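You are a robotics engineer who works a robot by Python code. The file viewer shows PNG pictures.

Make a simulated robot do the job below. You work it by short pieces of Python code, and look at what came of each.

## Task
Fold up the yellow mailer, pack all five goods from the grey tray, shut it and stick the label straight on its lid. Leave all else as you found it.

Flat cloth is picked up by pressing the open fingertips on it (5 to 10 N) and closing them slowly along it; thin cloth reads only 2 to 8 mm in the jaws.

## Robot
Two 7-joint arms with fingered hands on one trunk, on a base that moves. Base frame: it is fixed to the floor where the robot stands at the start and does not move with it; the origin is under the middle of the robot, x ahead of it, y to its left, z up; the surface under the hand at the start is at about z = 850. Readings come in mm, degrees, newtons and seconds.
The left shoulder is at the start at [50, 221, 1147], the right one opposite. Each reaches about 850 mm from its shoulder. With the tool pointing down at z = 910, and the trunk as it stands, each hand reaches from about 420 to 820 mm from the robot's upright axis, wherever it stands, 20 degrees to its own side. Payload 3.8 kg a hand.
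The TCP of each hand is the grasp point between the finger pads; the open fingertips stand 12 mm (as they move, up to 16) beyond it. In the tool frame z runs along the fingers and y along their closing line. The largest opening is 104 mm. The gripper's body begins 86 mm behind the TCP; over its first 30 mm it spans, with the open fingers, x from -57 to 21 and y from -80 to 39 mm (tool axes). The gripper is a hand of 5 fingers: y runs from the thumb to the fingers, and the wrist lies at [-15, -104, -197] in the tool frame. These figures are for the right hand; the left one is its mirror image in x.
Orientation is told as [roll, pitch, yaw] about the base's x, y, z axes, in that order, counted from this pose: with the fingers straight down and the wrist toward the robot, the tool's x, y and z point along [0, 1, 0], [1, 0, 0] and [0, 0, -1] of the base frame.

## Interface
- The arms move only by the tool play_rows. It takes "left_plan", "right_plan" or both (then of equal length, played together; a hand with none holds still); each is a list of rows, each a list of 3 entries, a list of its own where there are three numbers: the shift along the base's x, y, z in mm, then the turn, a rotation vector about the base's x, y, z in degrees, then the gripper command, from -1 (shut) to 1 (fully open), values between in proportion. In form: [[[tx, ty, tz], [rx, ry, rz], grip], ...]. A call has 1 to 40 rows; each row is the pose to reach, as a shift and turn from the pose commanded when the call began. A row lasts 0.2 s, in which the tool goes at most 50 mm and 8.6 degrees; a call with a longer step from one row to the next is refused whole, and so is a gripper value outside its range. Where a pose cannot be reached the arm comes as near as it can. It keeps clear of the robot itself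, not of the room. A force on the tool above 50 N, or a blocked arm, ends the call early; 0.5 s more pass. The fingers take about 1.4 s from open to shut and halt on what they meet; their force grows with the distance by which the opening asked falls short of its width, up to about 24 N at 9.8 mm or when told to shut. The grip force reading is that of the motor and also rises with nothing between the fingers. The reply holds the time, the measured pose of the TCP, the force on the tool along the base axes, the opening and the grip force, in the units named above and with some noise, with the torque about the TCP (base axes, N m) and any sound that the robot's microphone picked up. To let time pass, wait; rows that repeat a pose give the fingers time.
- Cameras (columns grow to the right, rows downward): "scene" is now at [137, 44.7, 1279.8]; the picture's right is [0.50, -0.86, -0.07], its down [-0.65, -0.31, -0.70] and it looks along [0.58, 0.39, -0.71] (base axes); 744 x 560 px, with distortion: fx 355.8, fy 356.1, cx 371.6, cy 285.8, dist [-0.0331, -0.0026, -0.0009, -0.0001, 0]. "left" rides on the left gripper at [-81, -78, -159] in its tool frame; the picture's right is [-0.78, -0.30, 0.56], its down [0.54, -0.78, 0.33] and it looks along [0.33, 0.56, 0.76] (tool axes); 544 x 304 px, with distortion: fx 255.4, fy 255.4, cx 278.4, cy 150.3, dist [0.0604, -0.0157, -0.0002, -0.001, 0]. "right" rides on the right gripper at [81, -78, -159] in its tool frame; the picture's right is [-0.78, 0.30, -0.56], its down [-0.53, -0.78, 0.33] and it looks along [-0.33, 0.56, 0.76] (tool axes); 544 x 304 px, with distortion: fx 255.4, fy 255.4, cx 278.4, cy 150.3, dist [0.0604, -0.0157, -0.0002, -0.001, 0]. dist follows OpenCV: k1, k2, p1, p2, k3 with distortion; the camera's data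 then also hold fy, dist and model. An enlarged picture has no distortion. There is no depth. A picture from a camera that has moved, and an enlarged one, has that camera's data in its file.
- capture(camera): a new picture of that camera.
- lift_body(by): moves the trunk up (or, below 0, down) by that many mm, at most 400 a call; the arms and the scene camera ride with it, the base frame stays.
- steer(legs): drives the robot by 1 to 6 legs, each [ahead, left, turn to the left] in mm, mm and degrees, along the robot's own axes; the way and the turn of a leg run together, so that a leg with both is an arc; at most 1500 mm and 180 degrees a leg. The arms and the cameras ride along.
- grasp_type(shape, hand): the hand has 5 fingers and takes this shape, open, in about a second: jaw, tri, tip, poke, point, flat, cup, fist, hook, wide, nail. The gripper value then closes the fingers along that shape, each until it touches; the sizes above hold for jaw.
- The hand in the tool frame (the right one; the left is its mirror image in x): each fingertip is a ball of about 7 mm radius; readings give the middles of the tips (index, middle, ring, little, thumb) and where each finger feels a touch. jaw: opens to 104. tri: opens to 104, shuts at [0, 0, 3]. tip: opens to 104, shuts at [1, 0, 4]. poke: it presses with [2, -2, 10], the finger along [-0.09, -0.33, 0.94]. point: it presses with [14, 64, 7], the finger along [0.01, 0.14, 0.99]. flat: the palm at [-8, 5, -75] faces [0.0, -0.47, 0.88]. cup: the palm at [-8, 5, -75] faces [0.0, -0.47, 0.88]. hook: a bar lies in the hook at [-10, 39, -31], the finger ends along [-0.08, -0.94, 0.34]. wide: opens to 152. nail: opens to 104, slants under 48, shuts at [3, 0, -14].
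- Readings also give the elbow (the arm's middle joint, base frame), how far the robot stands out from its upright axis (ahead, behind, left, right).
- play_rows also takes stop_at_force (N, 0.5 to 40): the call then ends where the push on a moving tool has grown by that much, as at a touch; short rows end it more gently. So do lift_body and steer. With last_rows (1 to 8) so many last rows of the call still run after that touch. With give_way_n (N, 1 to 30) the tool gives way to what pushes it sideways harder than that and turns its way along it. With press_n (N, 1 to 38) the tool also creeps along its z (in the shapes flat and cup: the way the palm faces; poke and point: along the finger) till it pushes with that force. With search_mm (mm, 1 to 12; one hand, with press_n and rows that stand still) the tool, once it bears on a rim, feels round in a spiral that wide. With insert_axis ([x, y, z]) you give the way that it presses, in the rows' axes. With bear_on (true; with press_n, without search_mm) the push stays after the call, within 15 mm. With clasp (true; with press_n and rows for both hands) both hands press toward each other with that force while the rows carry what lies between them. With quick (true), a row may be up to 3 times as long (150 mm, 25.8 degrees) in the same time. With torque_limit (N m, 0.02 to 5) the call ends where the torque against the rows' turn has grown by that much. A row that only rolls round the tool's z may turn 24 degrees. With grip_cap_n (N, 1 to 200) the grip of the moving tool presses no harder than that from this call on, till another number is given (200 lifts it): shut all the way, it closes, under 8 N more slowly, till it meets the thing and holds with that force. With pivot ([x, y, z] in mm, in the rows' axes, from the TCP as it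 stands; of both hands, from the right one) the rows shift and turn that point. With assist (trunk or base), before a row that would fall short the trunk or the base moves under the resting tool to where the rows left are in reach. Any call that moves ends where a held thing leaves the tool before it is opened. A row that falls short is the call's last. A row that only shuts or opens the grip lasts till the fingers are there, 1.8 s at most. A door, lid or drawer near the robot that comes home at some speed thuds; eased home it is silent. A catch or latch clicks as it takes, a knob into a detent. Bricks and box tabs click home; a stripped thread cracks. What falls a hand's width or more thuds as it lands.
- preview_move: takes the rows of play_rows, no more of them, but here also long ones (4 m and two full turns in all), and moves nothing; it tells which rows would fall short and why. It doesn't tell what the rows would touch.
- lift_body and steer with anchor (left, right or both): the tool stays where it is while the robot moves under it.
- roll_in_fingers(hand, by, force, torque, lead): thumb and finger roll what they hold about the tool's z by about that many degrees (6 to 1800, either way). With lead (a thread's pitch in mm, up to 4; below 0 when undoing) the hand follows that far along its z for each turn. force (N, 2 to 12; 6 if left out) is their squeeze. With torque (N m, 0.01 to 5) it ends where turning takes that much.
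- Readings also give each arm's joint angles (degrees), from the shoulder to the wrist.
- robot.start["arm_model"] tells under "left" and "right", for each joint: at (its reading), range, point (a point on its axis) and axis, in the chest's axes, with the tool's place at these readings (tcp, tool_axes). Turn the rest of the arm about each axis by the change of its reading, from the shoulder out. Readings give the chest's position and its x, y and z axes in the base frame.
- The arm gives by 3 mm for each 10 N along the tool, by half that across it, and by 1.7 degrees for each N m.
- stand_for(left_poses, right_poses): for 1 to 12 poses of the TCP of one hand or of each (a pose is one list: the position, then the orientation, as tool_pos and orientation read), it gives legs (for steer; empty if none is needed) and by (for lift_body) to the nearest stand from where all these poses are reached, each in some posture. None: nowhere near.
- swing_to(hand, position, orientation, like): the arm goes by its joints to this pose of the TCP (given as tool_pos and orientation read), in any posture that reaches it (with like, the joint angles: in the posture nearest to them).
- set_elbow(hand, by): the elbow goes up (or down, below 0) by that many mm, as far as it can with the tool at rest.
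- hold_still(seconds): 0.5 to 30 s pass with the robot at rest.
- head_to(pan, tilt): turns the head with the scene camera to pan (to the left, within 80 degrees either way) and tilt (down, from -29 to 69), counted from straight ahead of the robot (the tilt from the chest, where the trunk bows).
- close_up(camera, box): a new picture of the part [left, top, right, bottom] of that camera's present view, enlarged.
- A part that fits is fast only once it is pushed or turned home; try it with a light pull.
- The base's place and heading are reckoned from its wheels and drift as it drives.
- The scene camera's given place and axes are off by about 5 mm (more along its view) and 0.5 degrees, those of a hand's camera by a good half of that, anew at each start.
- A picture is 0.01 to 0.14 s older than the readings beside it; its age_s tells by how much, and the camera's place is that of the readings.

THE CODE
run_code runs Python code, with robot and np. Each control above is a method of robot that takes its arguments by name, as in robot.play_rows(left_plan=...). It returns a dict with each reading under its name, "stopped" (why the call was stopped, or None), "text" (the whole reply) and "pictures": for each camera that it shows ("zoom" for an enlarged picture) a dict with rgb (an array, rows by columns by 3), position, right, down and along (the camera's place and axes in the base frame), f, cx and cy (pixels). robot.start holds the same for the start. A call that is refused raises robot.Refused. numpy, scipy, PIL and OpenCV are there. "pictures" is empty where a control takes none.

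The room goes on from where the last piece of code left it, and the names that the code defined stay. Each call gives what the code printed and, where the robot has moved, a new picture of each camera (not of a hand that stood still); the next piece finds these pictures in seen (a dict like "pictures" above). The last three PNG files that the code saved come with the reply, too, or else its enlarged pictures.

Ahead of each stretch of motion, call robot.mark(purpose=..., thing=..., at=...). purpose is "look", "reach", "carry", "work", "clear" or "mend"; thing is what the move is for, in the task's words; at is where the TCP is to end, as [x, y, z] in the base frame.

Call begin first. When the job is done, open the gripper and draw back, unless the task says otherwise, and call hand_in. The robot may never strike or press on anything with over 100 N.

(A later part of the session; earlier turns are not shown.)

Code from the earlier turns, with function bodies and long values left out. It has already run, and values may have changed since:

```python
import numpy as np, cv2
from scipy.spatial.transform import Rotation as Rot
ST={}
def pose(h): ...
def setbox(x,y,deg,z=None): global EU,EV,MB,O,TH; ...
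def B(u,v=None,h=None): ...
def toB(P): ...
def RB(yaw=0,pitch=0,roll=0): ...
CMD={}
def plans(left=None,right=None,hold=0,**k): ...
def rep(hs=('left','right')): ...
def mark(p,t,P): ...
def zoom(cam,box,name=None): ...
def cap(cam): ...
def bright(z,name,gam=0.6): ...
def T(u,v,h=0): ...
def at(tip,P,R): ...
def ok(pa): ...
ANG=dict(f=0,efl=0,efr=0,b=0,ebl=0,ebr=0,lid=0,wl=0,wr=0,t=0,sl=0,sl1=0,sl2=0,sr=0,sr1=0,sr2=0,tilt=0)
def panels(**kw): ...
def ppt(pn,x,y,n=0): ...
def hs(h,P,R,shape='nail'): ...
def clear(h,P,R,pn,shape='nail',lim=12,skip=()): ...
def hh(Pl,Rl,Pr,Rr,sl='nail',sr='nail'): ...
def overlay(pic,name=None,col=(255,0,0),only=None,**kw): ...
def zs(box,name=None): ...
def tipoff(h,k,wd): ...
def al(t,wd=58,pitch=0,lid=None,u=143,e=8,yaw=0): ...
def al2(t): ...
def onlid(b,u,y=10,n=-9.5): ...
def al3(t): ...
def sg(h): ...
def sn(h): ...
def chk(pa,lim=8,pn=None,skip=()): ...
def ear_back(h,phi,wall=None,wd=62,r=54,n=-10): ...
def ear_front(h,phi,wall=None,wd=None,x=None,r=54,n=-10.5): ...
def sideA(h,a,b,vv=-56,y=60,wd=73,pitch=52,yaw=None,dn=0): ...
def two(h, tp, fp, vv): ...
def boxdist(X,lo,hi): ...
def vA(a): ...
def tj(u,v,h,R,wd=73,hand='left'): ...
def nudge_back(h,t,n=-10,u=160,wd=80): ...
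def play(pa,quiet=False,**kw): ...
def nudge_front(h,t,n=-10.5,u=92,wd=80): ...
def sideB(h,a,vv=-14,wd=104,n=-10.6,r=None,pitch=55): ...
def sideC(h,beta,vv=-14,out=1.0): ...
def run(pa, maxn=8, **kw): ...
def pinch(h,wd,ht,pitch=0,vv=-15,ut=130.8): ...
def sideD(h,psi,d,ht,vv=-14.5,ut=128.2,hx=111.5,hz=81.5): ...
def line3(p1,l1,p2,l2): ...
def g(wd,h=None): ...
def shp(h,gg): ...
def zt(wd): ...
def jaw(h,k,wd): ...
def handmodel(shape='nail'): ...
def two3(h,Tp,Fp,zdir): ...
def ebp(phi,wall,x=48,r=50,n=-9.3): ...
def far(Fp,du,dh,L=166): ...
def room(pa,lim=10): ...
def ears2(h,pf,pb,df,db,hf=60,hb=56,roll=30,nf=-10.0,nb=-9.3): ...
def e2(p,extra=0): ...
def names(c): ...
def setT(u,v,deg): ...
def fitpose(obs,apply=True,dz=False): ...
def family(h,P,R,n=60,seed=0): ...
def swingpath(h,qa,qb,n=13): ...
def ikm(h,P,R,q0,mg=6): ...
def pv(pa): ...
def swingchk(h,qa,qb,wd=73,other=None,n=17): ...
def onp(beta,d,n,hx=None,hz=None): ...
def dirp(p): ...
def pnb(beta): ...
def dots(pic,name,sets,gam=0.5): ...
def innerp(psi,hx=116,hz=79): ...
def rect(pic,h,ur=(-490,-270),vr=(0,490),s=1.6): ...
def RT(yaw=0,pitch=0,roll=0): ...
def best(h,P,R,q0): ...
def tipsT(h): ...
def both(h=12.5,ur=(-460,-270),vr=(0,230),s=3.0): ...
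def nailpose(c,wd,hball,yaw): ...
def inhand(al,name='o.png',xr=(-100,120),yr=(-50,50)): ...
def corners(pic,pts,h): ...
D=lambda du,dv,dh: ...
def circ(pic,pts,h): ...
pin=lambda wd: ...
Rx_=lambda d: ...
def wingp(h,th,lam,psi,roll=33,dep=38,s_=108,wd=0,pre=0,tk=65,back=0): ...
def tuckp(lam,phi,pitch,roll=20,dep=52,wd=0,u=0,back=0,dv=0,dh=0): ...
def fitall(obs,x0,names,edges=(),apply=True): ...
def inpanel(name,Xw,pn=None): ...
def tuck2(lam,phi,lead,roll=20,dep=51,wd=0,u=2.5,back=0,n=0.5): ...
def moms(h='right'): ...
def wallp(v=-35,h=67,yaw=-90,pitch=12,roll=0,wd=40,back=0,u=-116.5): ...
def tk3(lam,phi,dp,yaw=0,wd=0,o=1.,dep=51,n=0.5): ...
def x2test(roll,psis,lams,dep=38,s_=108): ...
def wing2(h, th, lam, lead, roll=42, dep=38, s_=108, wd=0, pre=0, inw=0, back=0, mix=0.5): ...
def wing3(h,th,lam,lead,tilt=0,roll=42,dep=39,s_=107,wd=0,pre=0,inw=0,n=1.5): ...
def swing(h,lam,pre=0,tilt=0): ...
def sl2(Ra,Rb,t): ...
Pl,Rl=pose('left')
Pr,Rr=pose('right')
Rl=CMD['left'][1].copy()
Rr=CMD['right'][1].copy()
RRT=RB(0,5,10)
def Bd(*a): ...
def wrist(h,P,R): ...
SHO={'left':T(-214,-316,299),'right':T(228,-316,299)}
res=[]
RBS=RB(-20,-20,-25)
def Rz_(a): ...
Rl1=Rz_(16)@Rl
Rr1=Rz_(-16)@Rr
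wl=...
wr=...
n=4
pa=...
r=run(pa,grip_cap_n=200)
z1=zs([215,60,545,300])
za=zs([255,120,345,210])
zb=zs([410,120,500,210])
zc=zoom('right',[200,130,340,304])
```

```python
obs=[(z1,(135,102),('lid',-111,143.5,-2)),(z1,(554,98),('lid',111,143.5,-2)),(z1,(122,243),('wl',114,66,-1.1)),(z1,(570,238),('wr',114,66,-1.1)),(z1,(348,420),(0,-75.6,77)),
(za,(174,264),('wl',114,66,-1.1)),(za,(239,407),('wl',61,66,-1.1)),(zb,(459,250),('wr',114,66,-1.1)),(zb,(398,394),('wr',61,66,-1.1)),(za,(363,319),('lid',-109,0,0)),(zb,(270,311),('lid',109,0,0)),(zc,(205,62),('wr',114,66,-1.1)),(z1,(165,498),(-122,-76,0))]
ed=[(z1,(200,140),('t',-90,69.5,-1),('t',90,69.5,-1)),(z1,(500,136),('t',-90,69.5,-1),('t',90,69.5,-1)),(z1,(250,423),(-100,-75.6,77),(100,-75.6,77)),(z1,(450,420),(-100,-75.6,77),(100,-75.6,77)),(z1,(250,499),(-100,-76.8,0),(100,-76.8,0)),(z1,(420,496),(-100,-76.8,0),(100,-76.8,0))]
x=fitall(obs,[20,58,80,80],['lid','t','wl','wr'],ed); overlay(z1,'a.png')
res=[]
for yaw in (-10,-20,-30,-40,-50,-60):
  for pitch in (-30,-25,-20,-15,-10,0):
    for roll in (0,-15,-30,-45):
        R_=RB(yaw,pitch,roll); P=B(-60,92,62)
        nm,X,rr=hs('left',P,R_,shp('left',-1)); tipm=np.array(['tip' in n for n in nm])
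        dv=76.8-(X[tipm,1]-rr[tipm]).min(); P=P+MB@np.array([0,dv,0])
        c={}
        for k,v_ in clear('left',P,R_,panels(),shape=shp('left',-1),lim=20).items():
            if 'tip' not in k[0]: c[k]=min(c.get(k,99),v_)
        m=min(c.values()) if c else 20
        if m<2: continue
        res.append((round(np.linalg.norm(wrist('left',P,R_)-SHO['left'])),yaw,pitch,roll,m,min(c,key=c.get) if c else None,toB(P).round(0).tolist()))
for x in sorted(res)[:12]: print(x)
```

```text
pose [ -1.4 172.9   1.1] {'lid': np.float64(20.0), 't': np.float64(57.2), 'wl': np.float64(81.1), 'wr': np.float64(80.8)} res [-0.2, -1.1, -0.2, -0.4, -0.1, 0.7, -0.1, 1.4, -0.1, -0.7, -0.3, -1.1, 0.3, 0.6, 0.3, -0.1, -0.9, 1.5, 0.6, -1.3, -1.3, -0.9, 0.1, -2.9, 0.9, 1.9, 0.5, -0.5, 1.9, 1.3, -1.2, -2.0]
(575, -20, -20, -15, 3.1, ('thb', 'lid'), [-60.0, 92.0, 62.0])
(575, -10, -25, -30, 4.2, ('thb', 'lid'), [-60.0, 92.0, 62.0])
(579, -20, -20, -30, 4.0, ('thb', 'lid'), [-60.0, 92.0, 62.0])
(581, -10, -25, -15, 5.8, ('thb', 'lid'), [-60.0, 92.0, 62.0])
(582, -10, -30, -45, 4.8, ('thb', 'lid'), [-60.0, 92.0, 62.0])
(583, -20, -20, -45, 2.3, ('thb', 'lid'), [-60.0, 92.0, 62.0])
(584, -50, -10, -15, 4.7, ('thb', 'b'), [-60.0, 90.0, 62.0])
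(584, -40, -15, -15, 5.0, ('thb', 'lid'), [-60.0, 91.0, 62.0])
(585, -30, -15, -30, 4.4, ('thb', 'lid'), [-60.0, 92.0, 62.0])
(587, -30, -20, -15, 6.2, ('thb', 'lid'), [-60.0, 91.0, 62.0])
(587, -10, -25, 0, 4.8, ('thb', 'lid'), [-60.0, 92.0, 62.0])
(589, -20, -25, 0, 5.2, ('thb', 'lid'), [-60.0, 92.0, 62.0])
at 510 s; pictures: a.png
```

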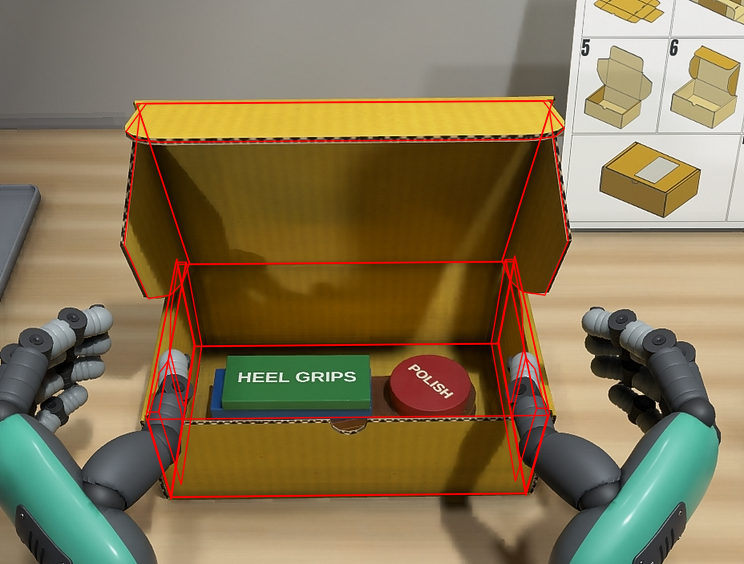

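```python
WD=60
def tuckpush(lam,phi,d=42,u=10,gap=2,pmin=-3,roll=8,off=0,wd=WD):
    pn=panels(lid=lam,t=phi,wl=90,wr=90)
    Tp=np.array(ppt(pn['t'],u,d,-2.25-7.5-off),float)
    for pitch in np.arange(pmin,60,0.25):
        R_=RB(0,pitch,roll); P=at(jaw('right','t',wd),B(*Tp),R_)
        nn=max(inpanel('lid',P+R_@jaw('right',k,wd),pn)[2] for k in 'im')
        nn=max(nn,inpanel('lid',P+R_@(jaw('right','m',wd)+[-17,1,-4]),pn)[2])
        if nn<=-9.25-gap: break
    return (P,R_,g(wd)),pn,pitch,Tp
RBS=RB(-20,-20,-25); PBS=B(-60,93,62)
q=np.array([85,38,-55,110,51,-89,70.])
for s in [(20,57),(24,75),(35,82),(47,85),(52,98),(57,108),(63,108),(69,105)]:
    p,pn,pitch,Tp=tuckpush(*s); q,e1,e2_=ikm('right',p[0],p[1],q)
    tip=np.array(ppt(pn['t'],0,69.5,-2.25))
    print(s,'pitch',pitch,'thumb',Tp.round(0),'tip',tip.round(0)[1:],q.round(0),{k:v for k,v in clear('right',p[0],p[1],pn,shape=shp('right',p[2]),lim=6).items()},hh(PBS,RBS,p[0],p[1],shp('left',-1),shp('right',p[2])))
print(toB(PBS+RBS@np.array([-81,-78,-159.])).round(0),toB(wrist('left',PBS,RBS)).round(0))
```

```text
(20, 57) pitch -3.0 thumb [ 10. -13. 231.] tip [-42. 230.] [ 91.  22. -60.  92.  56. -95.  61.] {('ttip', 't'): 2.3} (34, 'cam', 'fin')
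(24, 75) pitch -3.0 thumb [ 10. -27. 212.] tip [-53. 200.] [ 89.  24. -61.  97.  55. -95.  64.] {('ttip', 't'): 2.2} (39, 'cam', 'fin')
(35, 82) pitch -3.0 thumb [ 10. -50. 185.] tip [-71. 166.] [ 85.  26. -62. 104.  54. -95.  67.] {('ttip', 't'): 2.1} (54, 'cam', 'fin')
(47, 85) pitch 3.5 thumb [ 10. -68. 155.] tip [-84. 131.] [ 81.  30. -65. 114.  45. -92.  73.] {('itip', 'lid'): 4.6, ('ttip', 't'): 2.1} (75, 'cam', 'fin')
(52, 98) pitch 10.5 thumb [ 10. -68. 134.] tip [-75. 107.] [ 79.  33. -68. 119.  36. -89.  76.] {('itip', 'lid'): 4.4, ('ttip', 't'): 2.0} (85, 'cam', 'fin')
(57, 108) pitch 15.5 thumb [ 10. -66. 118.] tip [-66.  89.] [ 77.  34. -72. 122.  28. -87.  79.] {('itip', 'lid'): 4.4, ('ttip', 't'): 2.0} (94, 'cam', 'fin')
(63, 108) pitch 21.5 thumb [ 10. -70. 103.] tip [-66.  74.] [ 74.  36. -75. 126.  18. -85.  83.] {('itip', 'lid'): 4.4, ('ttip', 't'): 2.0} (101, 'thb', 'itip')
(69, 105) pitch 27.75 thumb [ 10. -74.  88.] tip [-69.  60.] [ 72.  37. -79. 128.   6. -84.  86.] {('ttip', 'f'): 3.4, ('itip', 'lid'): 4.5, ('ttip', 't'): 2.0} (106, 'thb', 'itip')
[-58.  79. 256.] [-164.   90.  259.]
at 510 s; pictures: none, as the robot has not moved
```

```python
Rl=CMD['left'][1].copy(); Rr=CMD['right'][1].copy()
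p0=tuckpush(20,57,d=47,off=14)[0]; RRT=p0[1]
Rl1=Rz_(16)@Rl; Rr1=Rz_(-16)@Rr
wl=[(B(-180,-62,135),Rl1,g(20),30),(B(-222,5,160),sl2(Rl1,RBS,.3),g(5),30),(B(-205,70,160),sl2(Rl1,RBS,.75),-1,30),(B(-145,100,125),RBS,-1,30),(B(-80,99,76),RBS,-1,25),(PBS,RBS,-1,12)]
wr=[(B(180,-62,135),Rr1,g(36),30),(B(205,5,205),sl2(Rr1,RRT,.3),g(50),30),(B(150,15,275),sl2(Rr1,RRT,.7),g(60),30),(B(50,20,272),RRT,g(60),35),p0+(20,)]
pa=plans(left=wl,right=wr,w=8)
chk(pa,lim=10); room(pa); print(ok(pa))
```

```text
25 rows; near: {('l', 'ttip', 'b'): (3.3, 24), ('l', 'ttip', 'lid'): (8.4, 22), ('l', 'thb', 'b'): (7.2, 24), ('l', 'thb', 'lid'): (4.9, 24)} hands (33, 'cam', 'fin', 24)
room {}
True
at 510 s; pictures: scene
```

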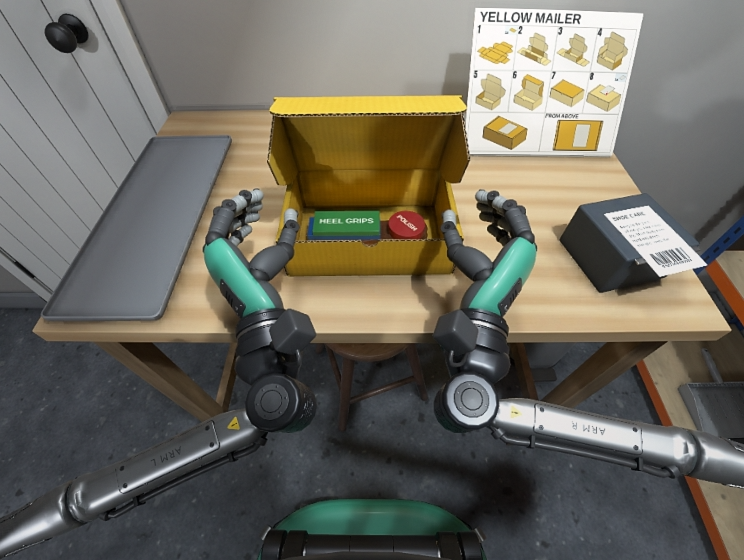

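```python
mark('reach','mailer lid',p0[0])
r=run(pa); print(r['stopped'],r.get('heard'))
z1=zs([215,60,545,300]); overlay(z1,'a.png')
overlay(cap('left'),'b.png'); overlay(cap('right'),'c.png')
P,R=pose('left'); print([toB(P+R@np.array(t)).round(1) for t in ST['left_fingertips']])
P,R=pose('right'); print([inpanel('t',P+R@np.array(t)).round(1) for t in ST['right_fingertips']])
```

```text
> left joints allow a turn about the tool's z of: [40.0, -60.0]
  > right joints allow a turn about the tool's z of: [90.0, -120.0]
left uvh [-61.4  92.6  63.8] ypr [-19.9 -20.1 -25. ] F [ 0.8 -0.4 -0.1] w 0.1 gf 24.4 q [80, 20, -59, 54, 79, -77, 20]
right uvh [ 11.   22.5 245.6] ypr [ 0.1 -3.1  8. ] F [-0.9  0.3 -0.2] w 59.0 gf 0.0 q [88, 19, -54, 92, 52, -100, 58]
None None
[array([-53. ,  94.5,  61. ]), array([-69.5,  95.9,  55.3]), array([-85.9, 100.6,  51.5]), array([-101.5,  109.8,   55.2]), array([-62.6,  93.9,  63.4])]
[array([  5. , -26.3, -34.9]), array([ 21.3, -26.9, -32.1]), array([ 36.5, -26.6, -34. ]), array([ 54. , -27.5, -44.6]), array([ 11.1,  46.9, -22. ])]
at 515 s; pictures: scene, right, left, a.png, b.png, c.png
```

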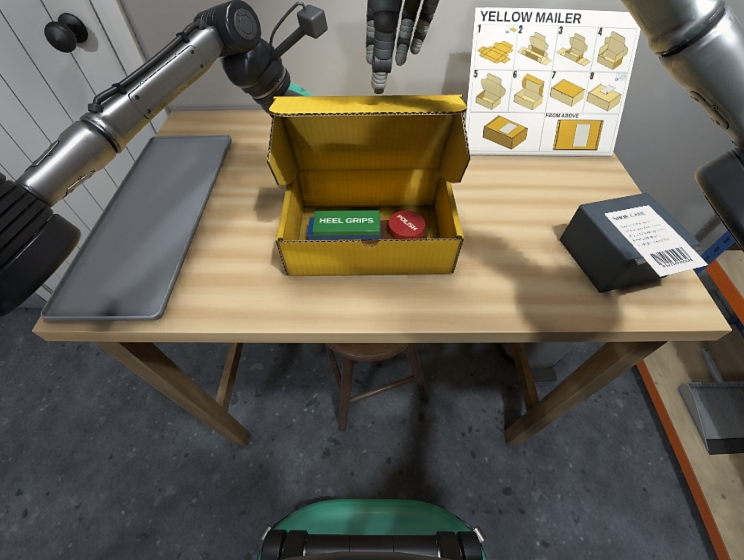

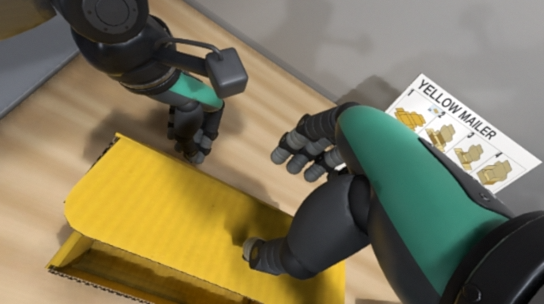

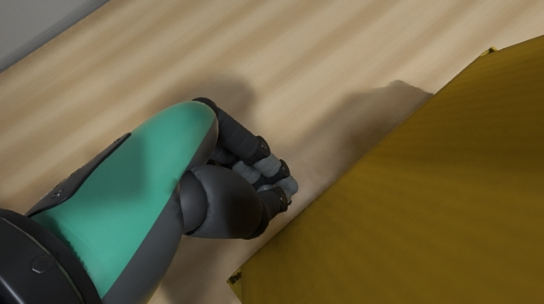

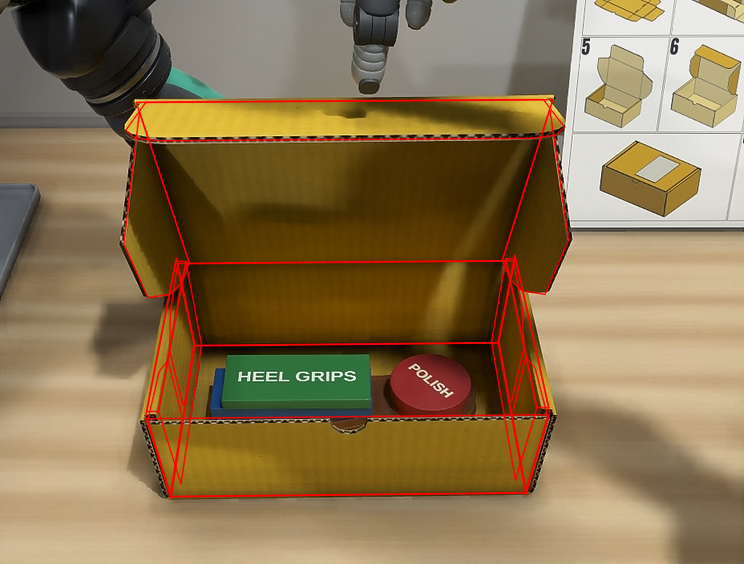

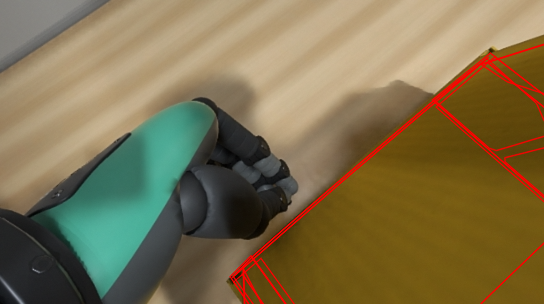

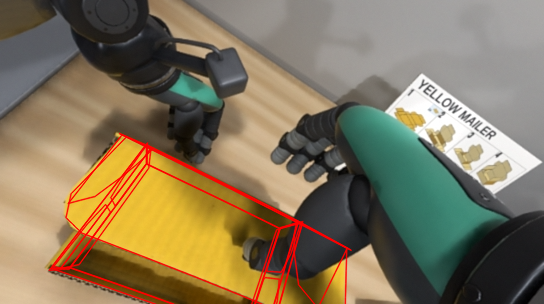

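```python
wr=[tuckpush(20,57,d=47)[0]+(7,),tuckpush(24,74,d=45.5)[0]+(8,),tuckpush(35,82,d=44)[0]+(9,),tuckpush(47,86,d=42.5)[0]+(9,)]
pa=plans(right=wr,w=5,hold=2); N=len(pa['right'])
PBS2=PBS+Bd(0,-8.5,0)
pa['left']=[(PBS+(PBS2-PBS)*np.clip((i-(N-9))/6,0,1),RBS,-1) for i in range(N)]
assert ok(pa); print(N)
mark('work','mailer lid',wr[-1][0])
r=run(pa); print(r['stopped'],r.get('heard'))
for h in ('left','right'): print(h,(MB.T@ST[h+'_mean force']).round(1))
ANG.update(lid=47,t=86,wl=88,wr=88)
z1=zs([215,60,545,300]); overlay(z1,'a.png')
overlay(cap('left'),'b.png'); overlay(cap('right'),'c.png')
```

```text
16
  > left_mean force: [0.04, 0.22, -0.07]
  > right_mean force: [2.2, 0.5, 6.82]
  > right_touch: [[5.3, 33.9, 6.5], [-10.7, 34.1, 5.8], [-27.3, 33.9, 3.2], -, [0.9, -32.7, 7.2]]
  > left joints allow a turn about the tool's z of: [40.0, -70.0]
  > right joints allow a turn about the tool's z of: [130.0, -220.0]
right uvh [ 12.2 -29.8 162.7] ypr [-0.   4.6  7.9] F [0.5 1.7 5.9] w 60.7 gf 1.9 q [76, 29, -60, 115, 41, -95, 70]
left uvh [-60.4  85.1  63.6] ypr [-19.9 -20.1 -25. ] F [ 0.2 -0.2 -0.9] w 0.1 gf 23.7 q [79, 22, -59, 58, 78, -77, 21]
None None
left [-0.2  0.1 -0.1]
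right [0.1 2.3 6.8]
at 519 s; pictures: scene, right, left, a.png, b.png, c.png
```

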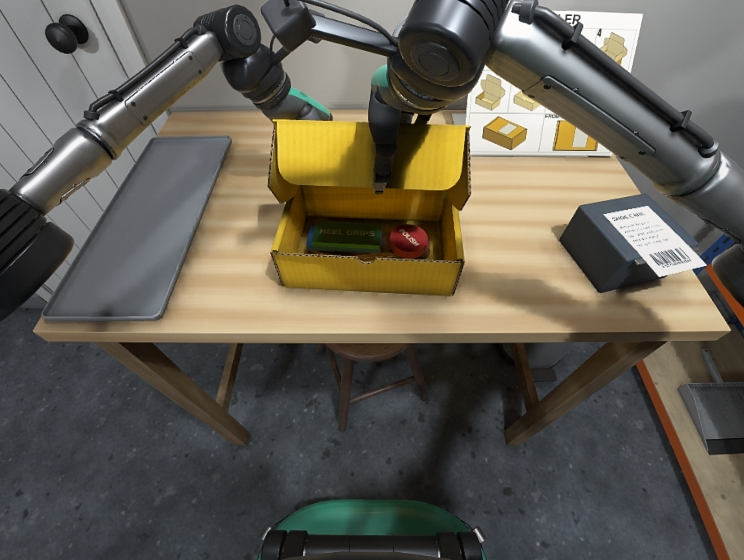

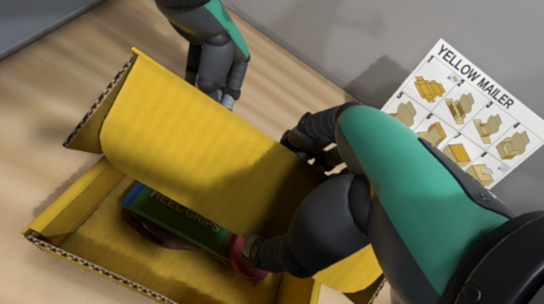

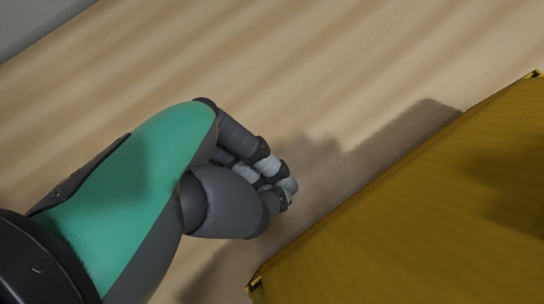

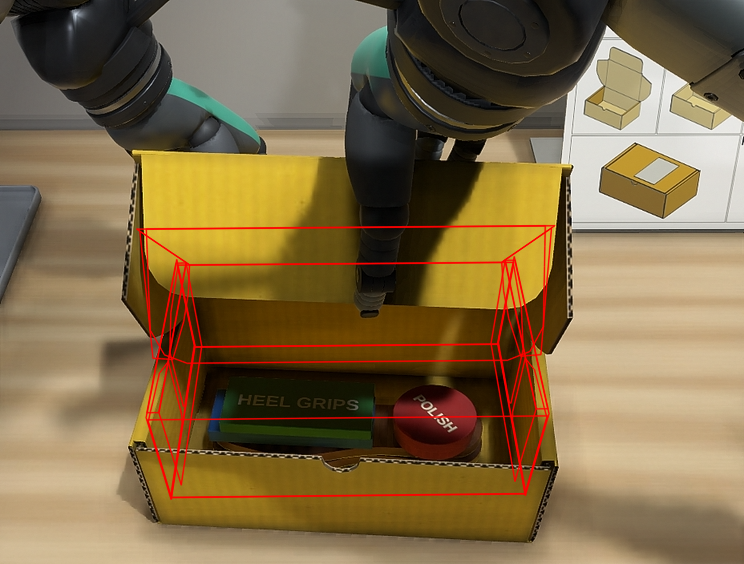

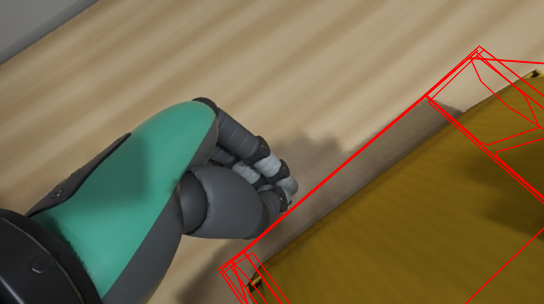

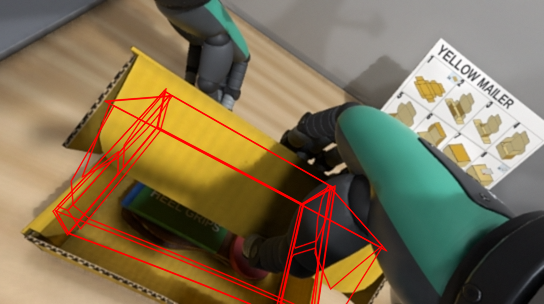

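```python
za=zs([250,140,340,230]); bright(za,'a.png',0.45)
zb=zs([415,145,505,235]); bright(zb,'b.png',0.45)
zc=zoom('right',[20,100,180,250]); bright(zc,'c.png',0.45)
```

```text
at 519 s; pictures: a.png, b.png, c.png
```

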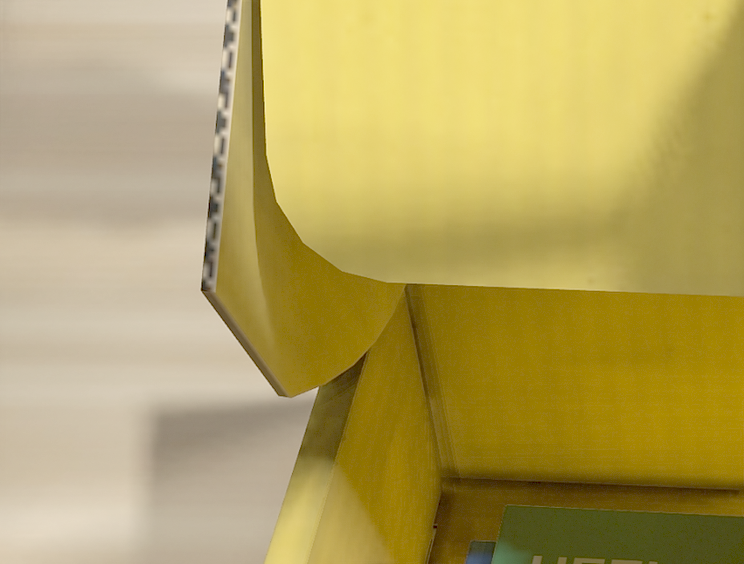

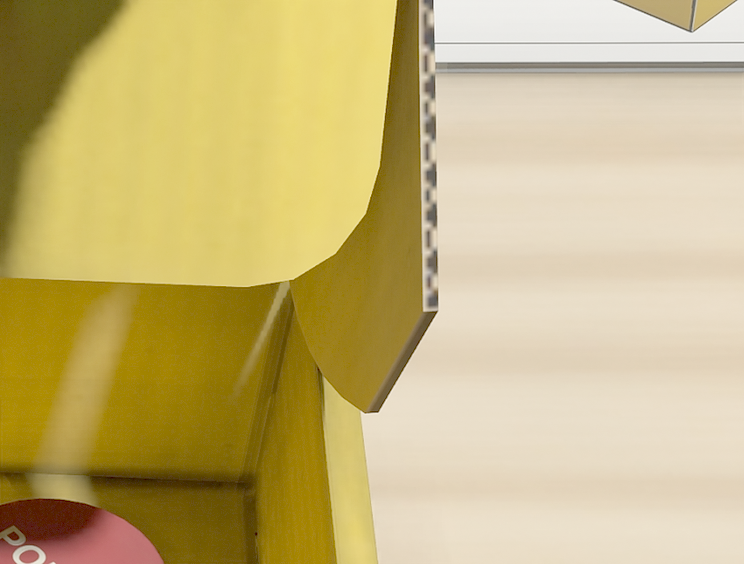

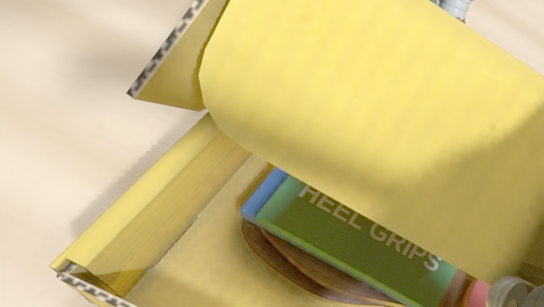

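```python
pr=cap('right'); pl=cap('left')
obs=[(z1,(134,151),('lid',-111,143.5,-2)),(z1,(572,166),('lid',111,143.5,-2)),(z1,(340,457),(0,-75.6,77)),(z1,(154,521),(-122,-76,0)),(z1,(535,543),(122,-76,0)),(z1,(128,444),(-122,-76,79)),(z1,(558,464),(122,-76,79)),
(za,(209,291),('wl',114,66,-1.1)),(za,(283,396),('wl',61,66,-1.1)),(zb,(431,311),('wr',114,66,-1.1)),(zb,(372,413),('wr',61,66,-1.1)),(zc,(131,95),('wl',114,66,-1.1)),(zc,(52,269),(-122,-76,79)),(pr,(133,48),('lid',-111,143.5,-2)),(pl,(246,290),(-121,76,78)),(pl,(538,70),(121,76,78))]
ed=[(za,(600,291),('t',-90,69.5,-1),('t',90,69.5,-1)),(zb,(100,281),('t',-90,69.5,-1),('t',90,69.5,-1)),(zc,(350,204),('t',-90,69.5,-2),('t',90,69.5,-2))]
x=fitall(obs,[27,90,82,82],['lid','t','wl','wr'],ed); overlay(z1,'a.png'); overlay(za,'b.png'); overlay(zb,'c.png')
moms(); P,R=pose('right'); print([inpanel('t',P+R@np.array(t)).round(1) for t in ST['right_fingertips']][-1],[inpanel('lid',P+R@np.array(t)).round(1) for t in ST['right_fingertips']]); rep()
```

```text
pose [  1.9 144.3  -3.3] {'lid': np.float64(27.2), 't': np.float64(119.7), 'wl': np.float64(83.4), 'wr': np.float64(84.6)} res [0.4, -0.2, 1.2, -0.3, 1.5, -0.7, 3.1, 2.2, -1.7, 0.4, 1.9, -0.1, 0.2, 0.2, 0.2, -0.1, 1.2, 0.5, 0.3, 0.2, -0.3, 0.6, -1.7, 0.0, -1.8, -0.7, 0.9, -1.5, -0.2, -2.7, -5.9, 4.6, -0.4, -0.6, 0.1]
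on card F [ 0.  -2.3 -6.8] M [-122.  -46.   50.]
t [-153.   17.   29.]
lid [581.  22.  31.]
base [248.  25.  29.]
[ 11.   65.6 -12.5] [array([ 0.4, 93.2, -6.7]), array([16.9, 89. , -7.8]), array([33. , 91.4, -7.6]), array([ 49.4, 100.5, -10.6]), array([ 11. , 121.9,  63.1])]
left uvh [-71.7 108.6  63.6] ypr [-15.5 -20.1 -25. ] F [ 0.2 -0.1 -0.9] w 0.1 gf 23.7 q [79, 22, -59, 58, 78, -77, 21]
right uvh [  9.5  -0.4 162.7] ypr [4.4 4.6 7.9] F [0.4 1.8 5.9] w 60.7 gf 1.9 q [76, 29, -60, 115, 41, -95, 70]
at 519 s; pictures: a.png, b.png, c.png
```

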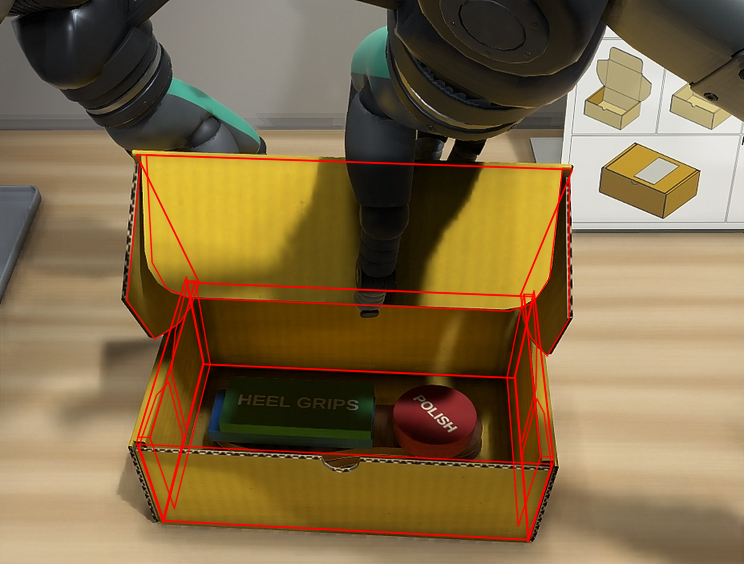

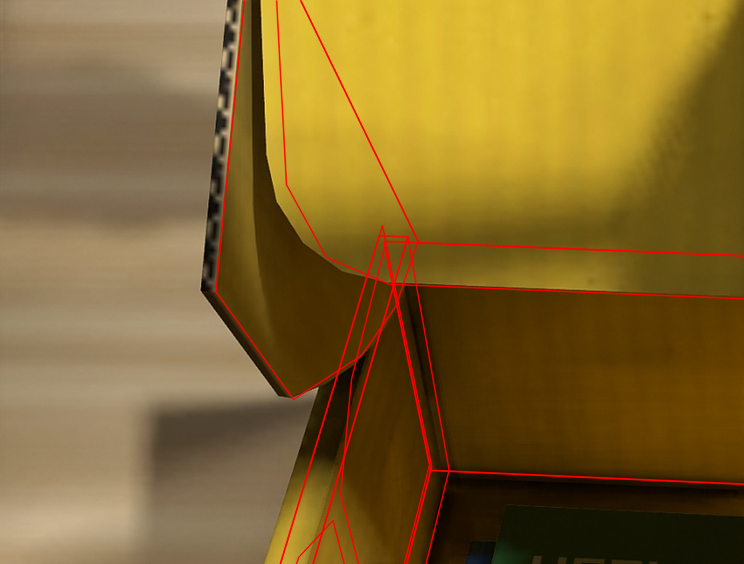

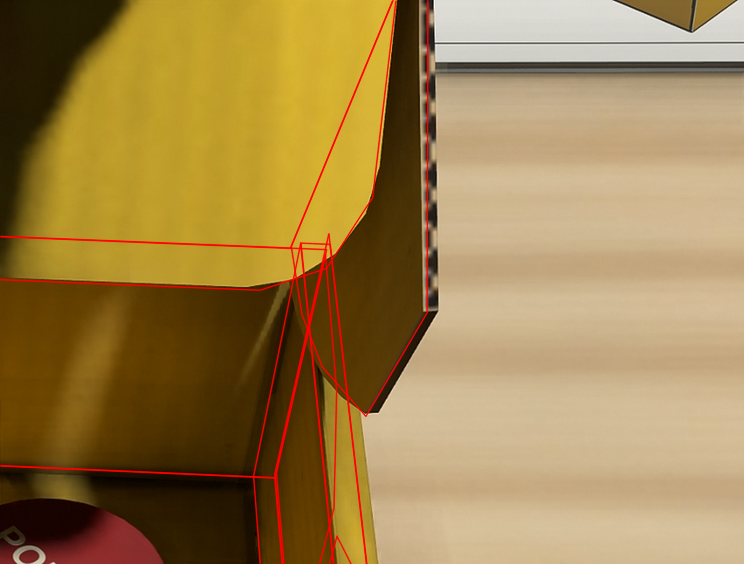

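```python
ANG.update(wl=84,wr=84)
seqA=[(26,103,58,2),(24,82,45,2),(22,62,28,4)]
seqB=[(22,64,24,0),(26,80,23,-1.5),(34,86,22,-2.5),(42,88,21,-2.5)]
q=np.array(ST['right_joint angles'],float)
PBS=B(-60,85,62); RBS=RB(-18,-20,-25)
for s in seqA+seqB+[(52,105,20,-4),(62,107,19,-4),(70,104,18,-4)]:
    p,pn,pitch,Tp=tuckpush(s[0],s[1],d=s[2],off=s[3],u=5); q,e1,e2_=ikm('right',p[0],p[1],q)
    print(s,'pitch',pitch,'thumb',Tp.round(0),q.round(0),{k:v for k,v in clear('right',p[0],p[1],pn,shape=shp('right',p[2]),lim=6).items()},hh(PBS,RBS,p[0],p[1],shp('left',-1),shp('right',p[2])),hh(*pose('left'),p[0],p[1],shp('left',-1),shp('right',p[2]))[0])
P,R=pose('right'); print(toB(P+R@np.array(ST['right_fingertips'][4])).round(0))
```

```text
(26, 103, 58, 2) pitch 8.0 thumb [  5. -41. 179.] [  79.   26.  -60.  116.   37. -100.   74.] {('itip', 'lid'): 4.5, ('ttip', 't'): 4.1} (44, 'cam', 'fin') 66
(24, 82, 45, 2) pitch -3.0 thumb [  5. -30. 207.] [  82.   22.  -55.  104.   48. -104.   69.] {('ttip', 't'): 4.2} (33, 'cam', 'fin') 52
(22, 62, 28, 4) pitch -3.0 thumb [  5.  -6. 227.] [  86.   20.  -54.   97.   49. -103.   65.] {} (28, 'cam', 'fin') 41
(22, 64, 24, 0) pitch -3.0 thumb [  5.  -3. 222.] [  85.   20.  -55.   97.   49. -102.   65.] {('ttip', 't'): 2.3} (29, 'cam', 'fin') 41
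(26, 80, 23, -1.5) pitch -3.0 thumb [  5. -13. 208.] [  83.   21.  -55.  100.   48. -102.   67.] {('ttip', 't'): 0.7} (30, 'cam', 'fin') 45
(34, 86, 22, -2.5) pitch -3.0 thumb [  5. -28. 192.] [  81.   22.  -56.  105.   47. -102.   69.] {('ttip', 't'): -0.4} (35, 'cam', 'fin') 55
(42, 88, 21, -2.5) pitch -3.0 thumb [  5. -42. 176.] [  79.   23.  -57.  108.   46. -102.   71.] {('ttip', 't'): -0.5} (43, 'cam', 'fin') 65
(52, 105, 20, -4) pitch -3.0 thumb [  5. -52. 150.] [  76.   25.  -59.  111.   44. -101.   73.] {('ttip', 't'): -2.0} (53, 'cam', 'fin') 76
(62, 107, 19, -4) pitch -1.25 thumb [  5. -61. 127.] [ 73.  27. -61. 115.  41. -99.  76.] {('thb', 'lid'): 4.3, ('itip', 'lid'): 4.3, ('ttip', 't'): -2.0, ('thb', 't'): 4.3} (67, 'cam', 'fin') 90
(70, 104, 18, -4) pitch 6.0 thumb [  5. -68. 109.] [ 71.  29. -65. 121.  31. -97.  79.] {('thb', 'lid'): 5.2, ('itip', 'lid'): 4.4, ('ttip', 't'): -2.0, ('thb', 't'): 5.2} (82, 'cam', 'fin') 106
[ 11. -37. 157.]
at 519 s; pictures: none, as the robot has not moved
```

```python
wa=[tuckpush(s[0],s[1],d=s[2],off=s[3],u=5)[0]+(13,) for s in seqA]
pa=plans(right=wa,w=5); assert ok(pa)
mark('mend','mailer lid',wa[-1][0])
r=run(pa); print(r['stopped'])
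ANG.update(lid=22,t=62)
z1=zs([215,60,545,300]); overlay(z1,'a.png'); overlay(cap('left'),'b.png'); overlay(cap('right'),'c.png')
```

```text
> right joints allow a turn about the tool's z of: [100.0, -140.0]
right uvh [  7.2  32.9 228.8] ypr [-0.  -3.1  7.9] F [1.3 0.8 0.4] w 61.0 gf 0.1 q [86, 20, -55, 98, 50, -103, 66]
None
at 521 s; pictures: scene, right, a.png, b.png, c.png
```

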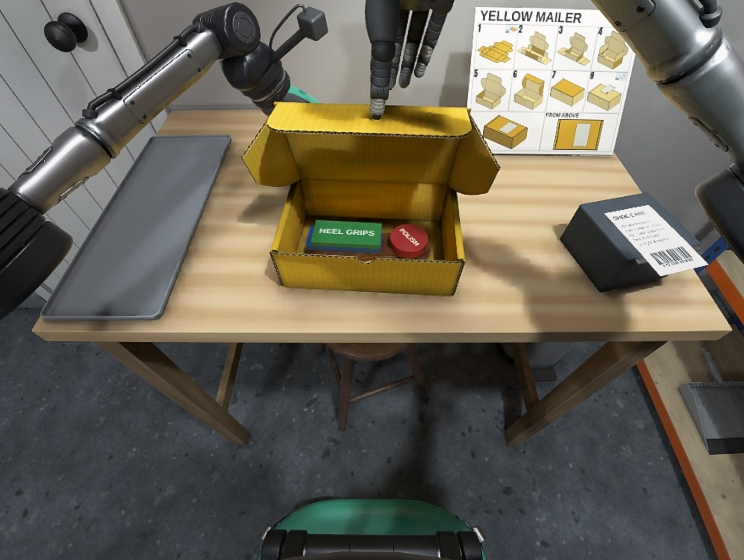

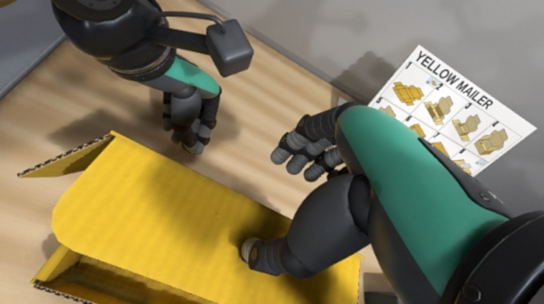

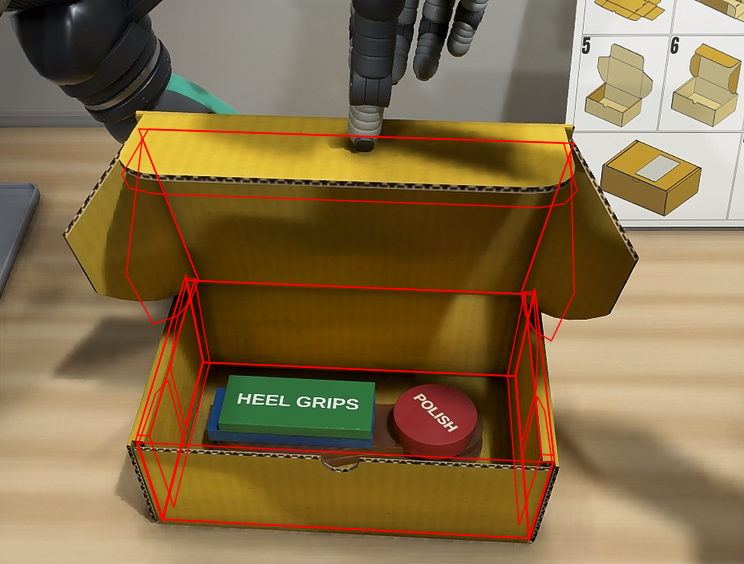

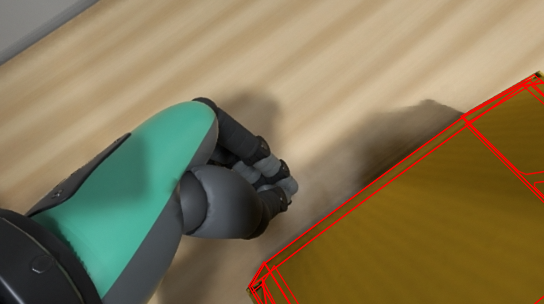

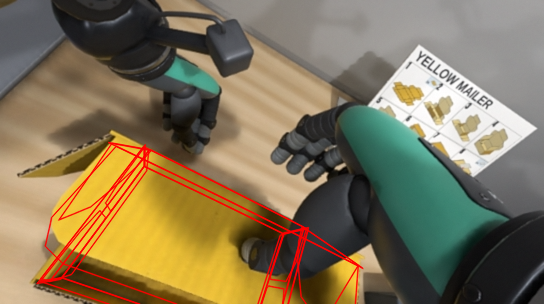

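```python
pr=cap('right')
obs=[(z1,(136,112),('lid',-111,143.5,-2)),(z1,(573,126),('lid',111,143.5,-2)),(z1,(340,457),(0,-75.6,77)),(z1,(154,521),(-122,-76,0)),(z1,(535,543),(122,-76,0)),(z1,(128,444),(-122,-76,79)),(z1,(558,464),(122,-76,79)),
(z1,(65,236),('wl',114,66,-1.1)),(z1,(99,294),('wl',61,66,-1.1)),(z1,(637,259),('wr',114,66,-1.1)),(z1,(605,315),('wr',61,66,-1.1)),(pr,(19,175),('wl',114,66,-1.1)),(pr,(112,131),('lid',-111,143.5,-2)),(pr,(33,281),(-122,-76,79))]
ed=[(z1,(200,181),('t',-90,69.5,-1),('t',90,69.5,-1)),(z1,(500,190),('t',-90,69.5,-1),('t',90,69.5,-1))]
x=fitall(obs,[17,63,52,52],['lid','t','wl','wr'],ed); overlay(z1,'a.png')
print(ST['left_fingertips'])
IDX={'left':np.array(ST['left_fingertips'][0],float)}; IDX['right']=IDX['left']*[-1,1,1]
def wpush(h,th,lam,dep=27,s_=110,off=0,pre=0,roll=48,pitch=0,yaw=0,grip=-1):
    s=sg(h); pn=panels(lid=lam,wl=th,wr=th)
    c=np.array(ppt(pn['w'+sn(h)],s_,dep,-2.25-7-off),float)-pre*(Rx_(lam)@np.array([0,0,1.]))
    R_=RB(s*yaw,pitch,s*roll); return (at(IDX[h],B(*c),R_),R_,grip)
for h in ('left','right'):
    q=np.array([50,34,-2,112,57,-99,44.]) if h=='left' else np.array([60,61,-27,106,87,-67,46.])
    for th,lam,dep in [(52,17,29),(70,13,27),(95,13,24),(95,40,24),(95,60,24),(95,68,24)]:
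        p=wpush(h,th,lam,dep); q,e1,e2_=ikm(h,p[0],p[1],q)
        print(h[0],th,lam,toB(p[0]).round(0),q.round(0),round(e1,1),clear(h,p[0],p[1],panels(lid=lam,wl=th,wr=th),shape=shp(h,-1),lim=8))
```

```text
pose [  0.8 144.   -3.2] {'lid': np.float64(18.9), 't': np.float64(65.6), 'wl': np.float64(53.6), 'wr': np.float64(54.3)} res [0.2, 0.8, -0.1, 0.7, 0.6, -1.5, 1.6, 1.6, -2.3, -0.4, 0.3, -0.8, -0.3, -0.7, 0.1, 0.9, -0.6, 0.3, -0.4, 0.4, 1.0, 0.3, 0.8, -0.6, 0.8, -1.9, -1.8, 1.1, 0.3, -0.3]
[[-6.1, 5.3, 4.0], [11.3, 3.2, 3.4], [28.4, 3.4, -0.2], [42.6, 5.3, -11.9], [1.5, 0.9, -0.6]]
l 52 17 [-142.   21.  176.] [ 36.  24.   0. 110.  62. -85.  37.] 0.0 {('ttip', 'wl'): -2.3, ('itip', 'wl'): 3.9}
l 70 13 [-135.   23.  178.] [ 37.  24.  -1. 110.  61. -85.  38.] 0.0 {('ttip', 'wl'): 2.1, ('itip', 'wl'): 3.4}
l 95 13 [-124.   20.  177.] [ 37.  23.  -2. 111.  60. -85.  39.] 0.0 {('itip', 'wl'): 2.5}
l 95 40 [-124.  -20.  144.] [ 25.  23.   2. 120.  60. -83.  38.] 0.0 {('ttip', 'wl'): 8.0, ('itip', 'wl'): 2.5}
l 95 60 [-124.  -38.  109.] [ 17.  23.   4. 123.  59. -80.  35.] 0.0 {('ttip', 'wl'): 7.8, ('itip', 'wl'): 2.6}
l 95 68 [-124.  -42.   94.] [ 14.  22.   4. 123.  59. -78.  33.] 0.0 {('itip', 'efl'): 7.2, ('ttip', 'wl'): 7.6, ('itip', 'wl'): 2.6, ('ttip', 'sl'): 4.3, ('itip', 'sl'): 3.1, ('ttip', 'sl1'): 4.3, ('itip', 'sl1'): 3.1, ('ttip', 'sl2'): 8.0}
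r 52 17 [142.  21. 176.] [ 44.  63. -28. 119.  75. -51.  62.] 0.0 {('ttip', 'wr'): -2.3, ('itip', 'wr'): 3.9}
r 70 13 [135.  23. 178.] [ 45.  62. -29. 119.  74. -52.  63.] 0.0 {('ttip', 'wr'): 2.1, ('itip', 'wr'): 3.4}
r 95 13 [124.  20. 177.] [ 46.  60. -30. 120.  71. -53.  65.] 0.0 {('itip', 'wr'): 2.5}
r 95 40 [124. -20. 144.] [ 36.  68. -29. 129.  68. -45.  70.] 0.0 {('ttip', 'wr'): 8.0, ('itip', 'wr'): 2.5}
r 95 60 [124. -38. 109.] [ 29.  72. -29. 131.  62. -38.  73.] 0.0 {('ttip', 'wr'): 7.8, ('itip', 'wr'): 2.6}
r 95 68 [124. -42.  94.] [ 26.  72. -30. 131.  60. -36.  74.] 0.0 {('itip', 'efr'): 7.2, ('ttip', 'wr'): 7.6, ('itip', 'wr'): 2.6, ('ttip', 'sr'): 4.3, ('itip', 'sr'): 3.1, ('ttip', 'sr1'): 4.3, ('itip', 'sr1'): 3.1, ('ttip', 'sr2'): 8.0}
at 521 s; pictures: a.png
```

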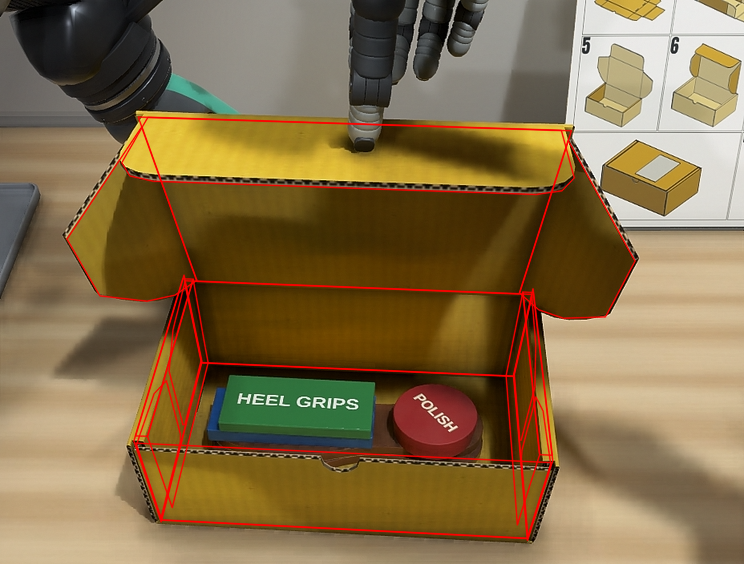

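```python
pL=wpush('left',54,19,29,off=10); pR=wpush('right',54,19,29,off=10)
Rl=CMD['left'][1]; Rr=CMD['right'][1]
wl=[(B(-135,108,115),sl2(Rl,pL[1],.35),-1,25),(B(-168,55,172),pL[1],-1,25),pL+(12,)]
wr=[(B(35,36,252),sl2(Rr,pR[1],.15),g(45),22),(B(140,48,248),sl2(Rr,pR[1],.8),g(10),32),(B(170,42,200),pR[1],-1,25),pR+(12,)]
pa=plans(left=wl,right=wr,w=7,hold=2); chk(pa,lim=10); room(pa); assert ok(pa)
mark('mend','mailer lid wings',pR[0])
r=run(pa); print(r['stopped'])
for h in ('left','right'):
    P,R=pose(h); print(h,ST[h+'_fingertips'],[inpanel('w'+sn(h),P+R@np.array(t)).round(1) for t in ST[h+'_fingertips']])
overlay(cap('left'),'b.png'); overlay(cap('right'),'c.png')
```

```text
15 rows; near: {('l', 'ttip', 'wl'): (7.8, 12), ('r', 'ttip', 't'): (7.6, 0), ('r', 'ttip', 'wr'): (8.3, 12)} hands (53, 'cam', 'fin', 0)
room {}
  > left_mean force: [-0.25, -0.3, -0.32]
  > right_mean force: [-0.08, -0.32, -0.06]
  > left joints allow a turn about the tool's z of: [130.0, -170.0]
  > right joints allow a turn about the tool's z of: [140.0, -200.0]
left uvh [-148.9   21.1  176.9] ypr [  0.2  -0.3 -47.8] F [-0.6 -0.3  0.1] w 0.1 gf 23.5 q [53, 63, -36, 110, 90, -51, 46]
right uvh [151.9  24.1 176.5] ypr [ 0.2  0.1 47.9] F [0.2 0.4 0.5] w 0.0 gf 23.9 q [36, 55, -16, 119, 72, -60, 57]
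None
left [[-6.1, 5.3, 4.0], [11.3, 3.2, 3.4], [28.4, 3.4, -0.2], [42.6, 5.3, -11.9], [1.5, 0.9, -0.6]] [array([111.3,  29. , -18.1]), array([100.3,  41.2, -24.3]), array([ 90.5,  52.2, -33.7]), array([ 87.4,  62.3, -48.9]), array([110.4,  38.1, -22. ])]
right [[7.2, 4.5, 4.5], [-10.0, 3.8, 2.8], [-27.8, 3.7, 0.6], [-41.7, 6.5, -12.2], [-1.6, 0.8, -0.5]] [array([110.8,  28.3, -21.2]), array([100. ,  39.3, -29. ]), array([ 88.9,  50.3, -37.8]), array([ 86.3,  59.6, -54.3]), array([108.9,  37.5, -26.4])]
at 524 s; pictures: scene, right, left, b.png, c.png
```

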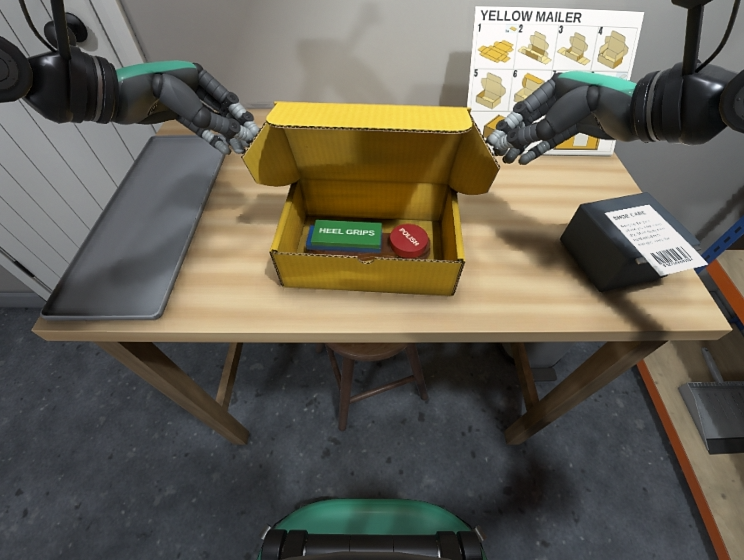

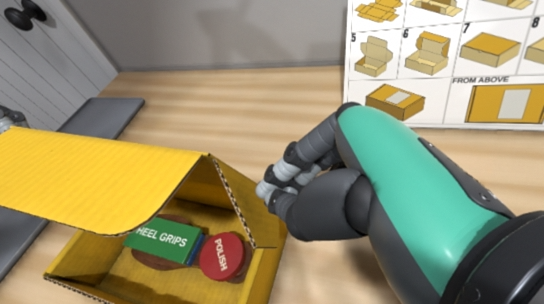

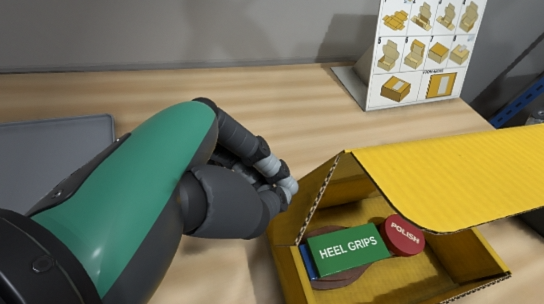

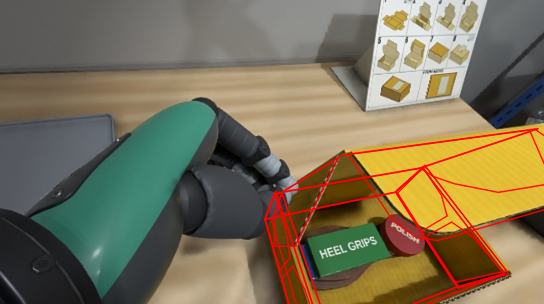

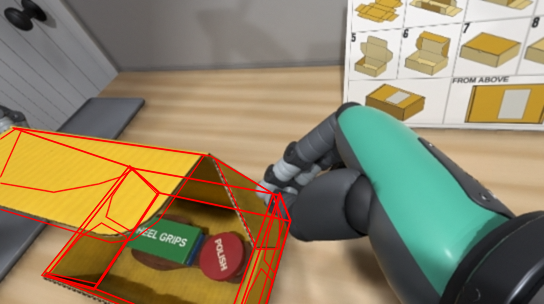

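```python
IDX['right']=np.array(ST['right_fingertips'][0],float)
seq=[dict(th=55,lam=18.5,dep=29,off=0),dict(th=72,lam=16.5,dep=27.5,off=-1),dict(th=94,lam=15.5,dep=25,off=-2)]
pa=plans(left=[wpush('left',**s)+(5,) for s in seq],right=[wpush('right',**s)+(5,) for s in seq],w=5,hold=2); assert ok(pa)
mark('work','mailer lid wings',pa['right'][-1][0])
r=run(pa); print(r['stopped'])
for h in ('left','right'): print(h,(MB.T@ST[h+'_mean force']).round(1),ST[h+'_fingertips'][0])
ANG.update(lid=15.5,wl=94,wr=94)
z1=zs([215,60,545,300]); overlay(z1,'a.png')
za=zs([245,110,355,220]); overlay(za,'b.png'); zb=zs([400,110,510,220]); overlay(zb,'c.png')
```

```text
> left_mean force: [-0.02, 1.34, 0.19]
  > right_mean force: [0.76, -0.71, 0.31]
  > left joints allow a turn about the tool's z of: [180.0, -170.0]
  > right joints allow a turn about the tool's z of: [130.0, -200.0]
left uvh [-123.7   13.5  177. ] ypr [  0.2  -0.3 -47.8] F [-0.9 -0.  -0.1] w 0.1 gf 5.8 q [54, 61, -38, 113, 85, -51, 52]
right uvh [125.4  16.1 173.8] ypr [ 0.2  0.1 47.9] F [-0.1  0.3 -0.2] w 0.0 gf 17.7 q [38, 52, -19, 121, 67, -61, 62]
None
left [-1.3  0.3  0.2] [-7.7, 6.0, 4.4]
right [0.9 0.6 0.3] [6.9, 5.5, 4.5]
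at 529 s; pictures: scene, right, left, a.png, b.png, c.png
```

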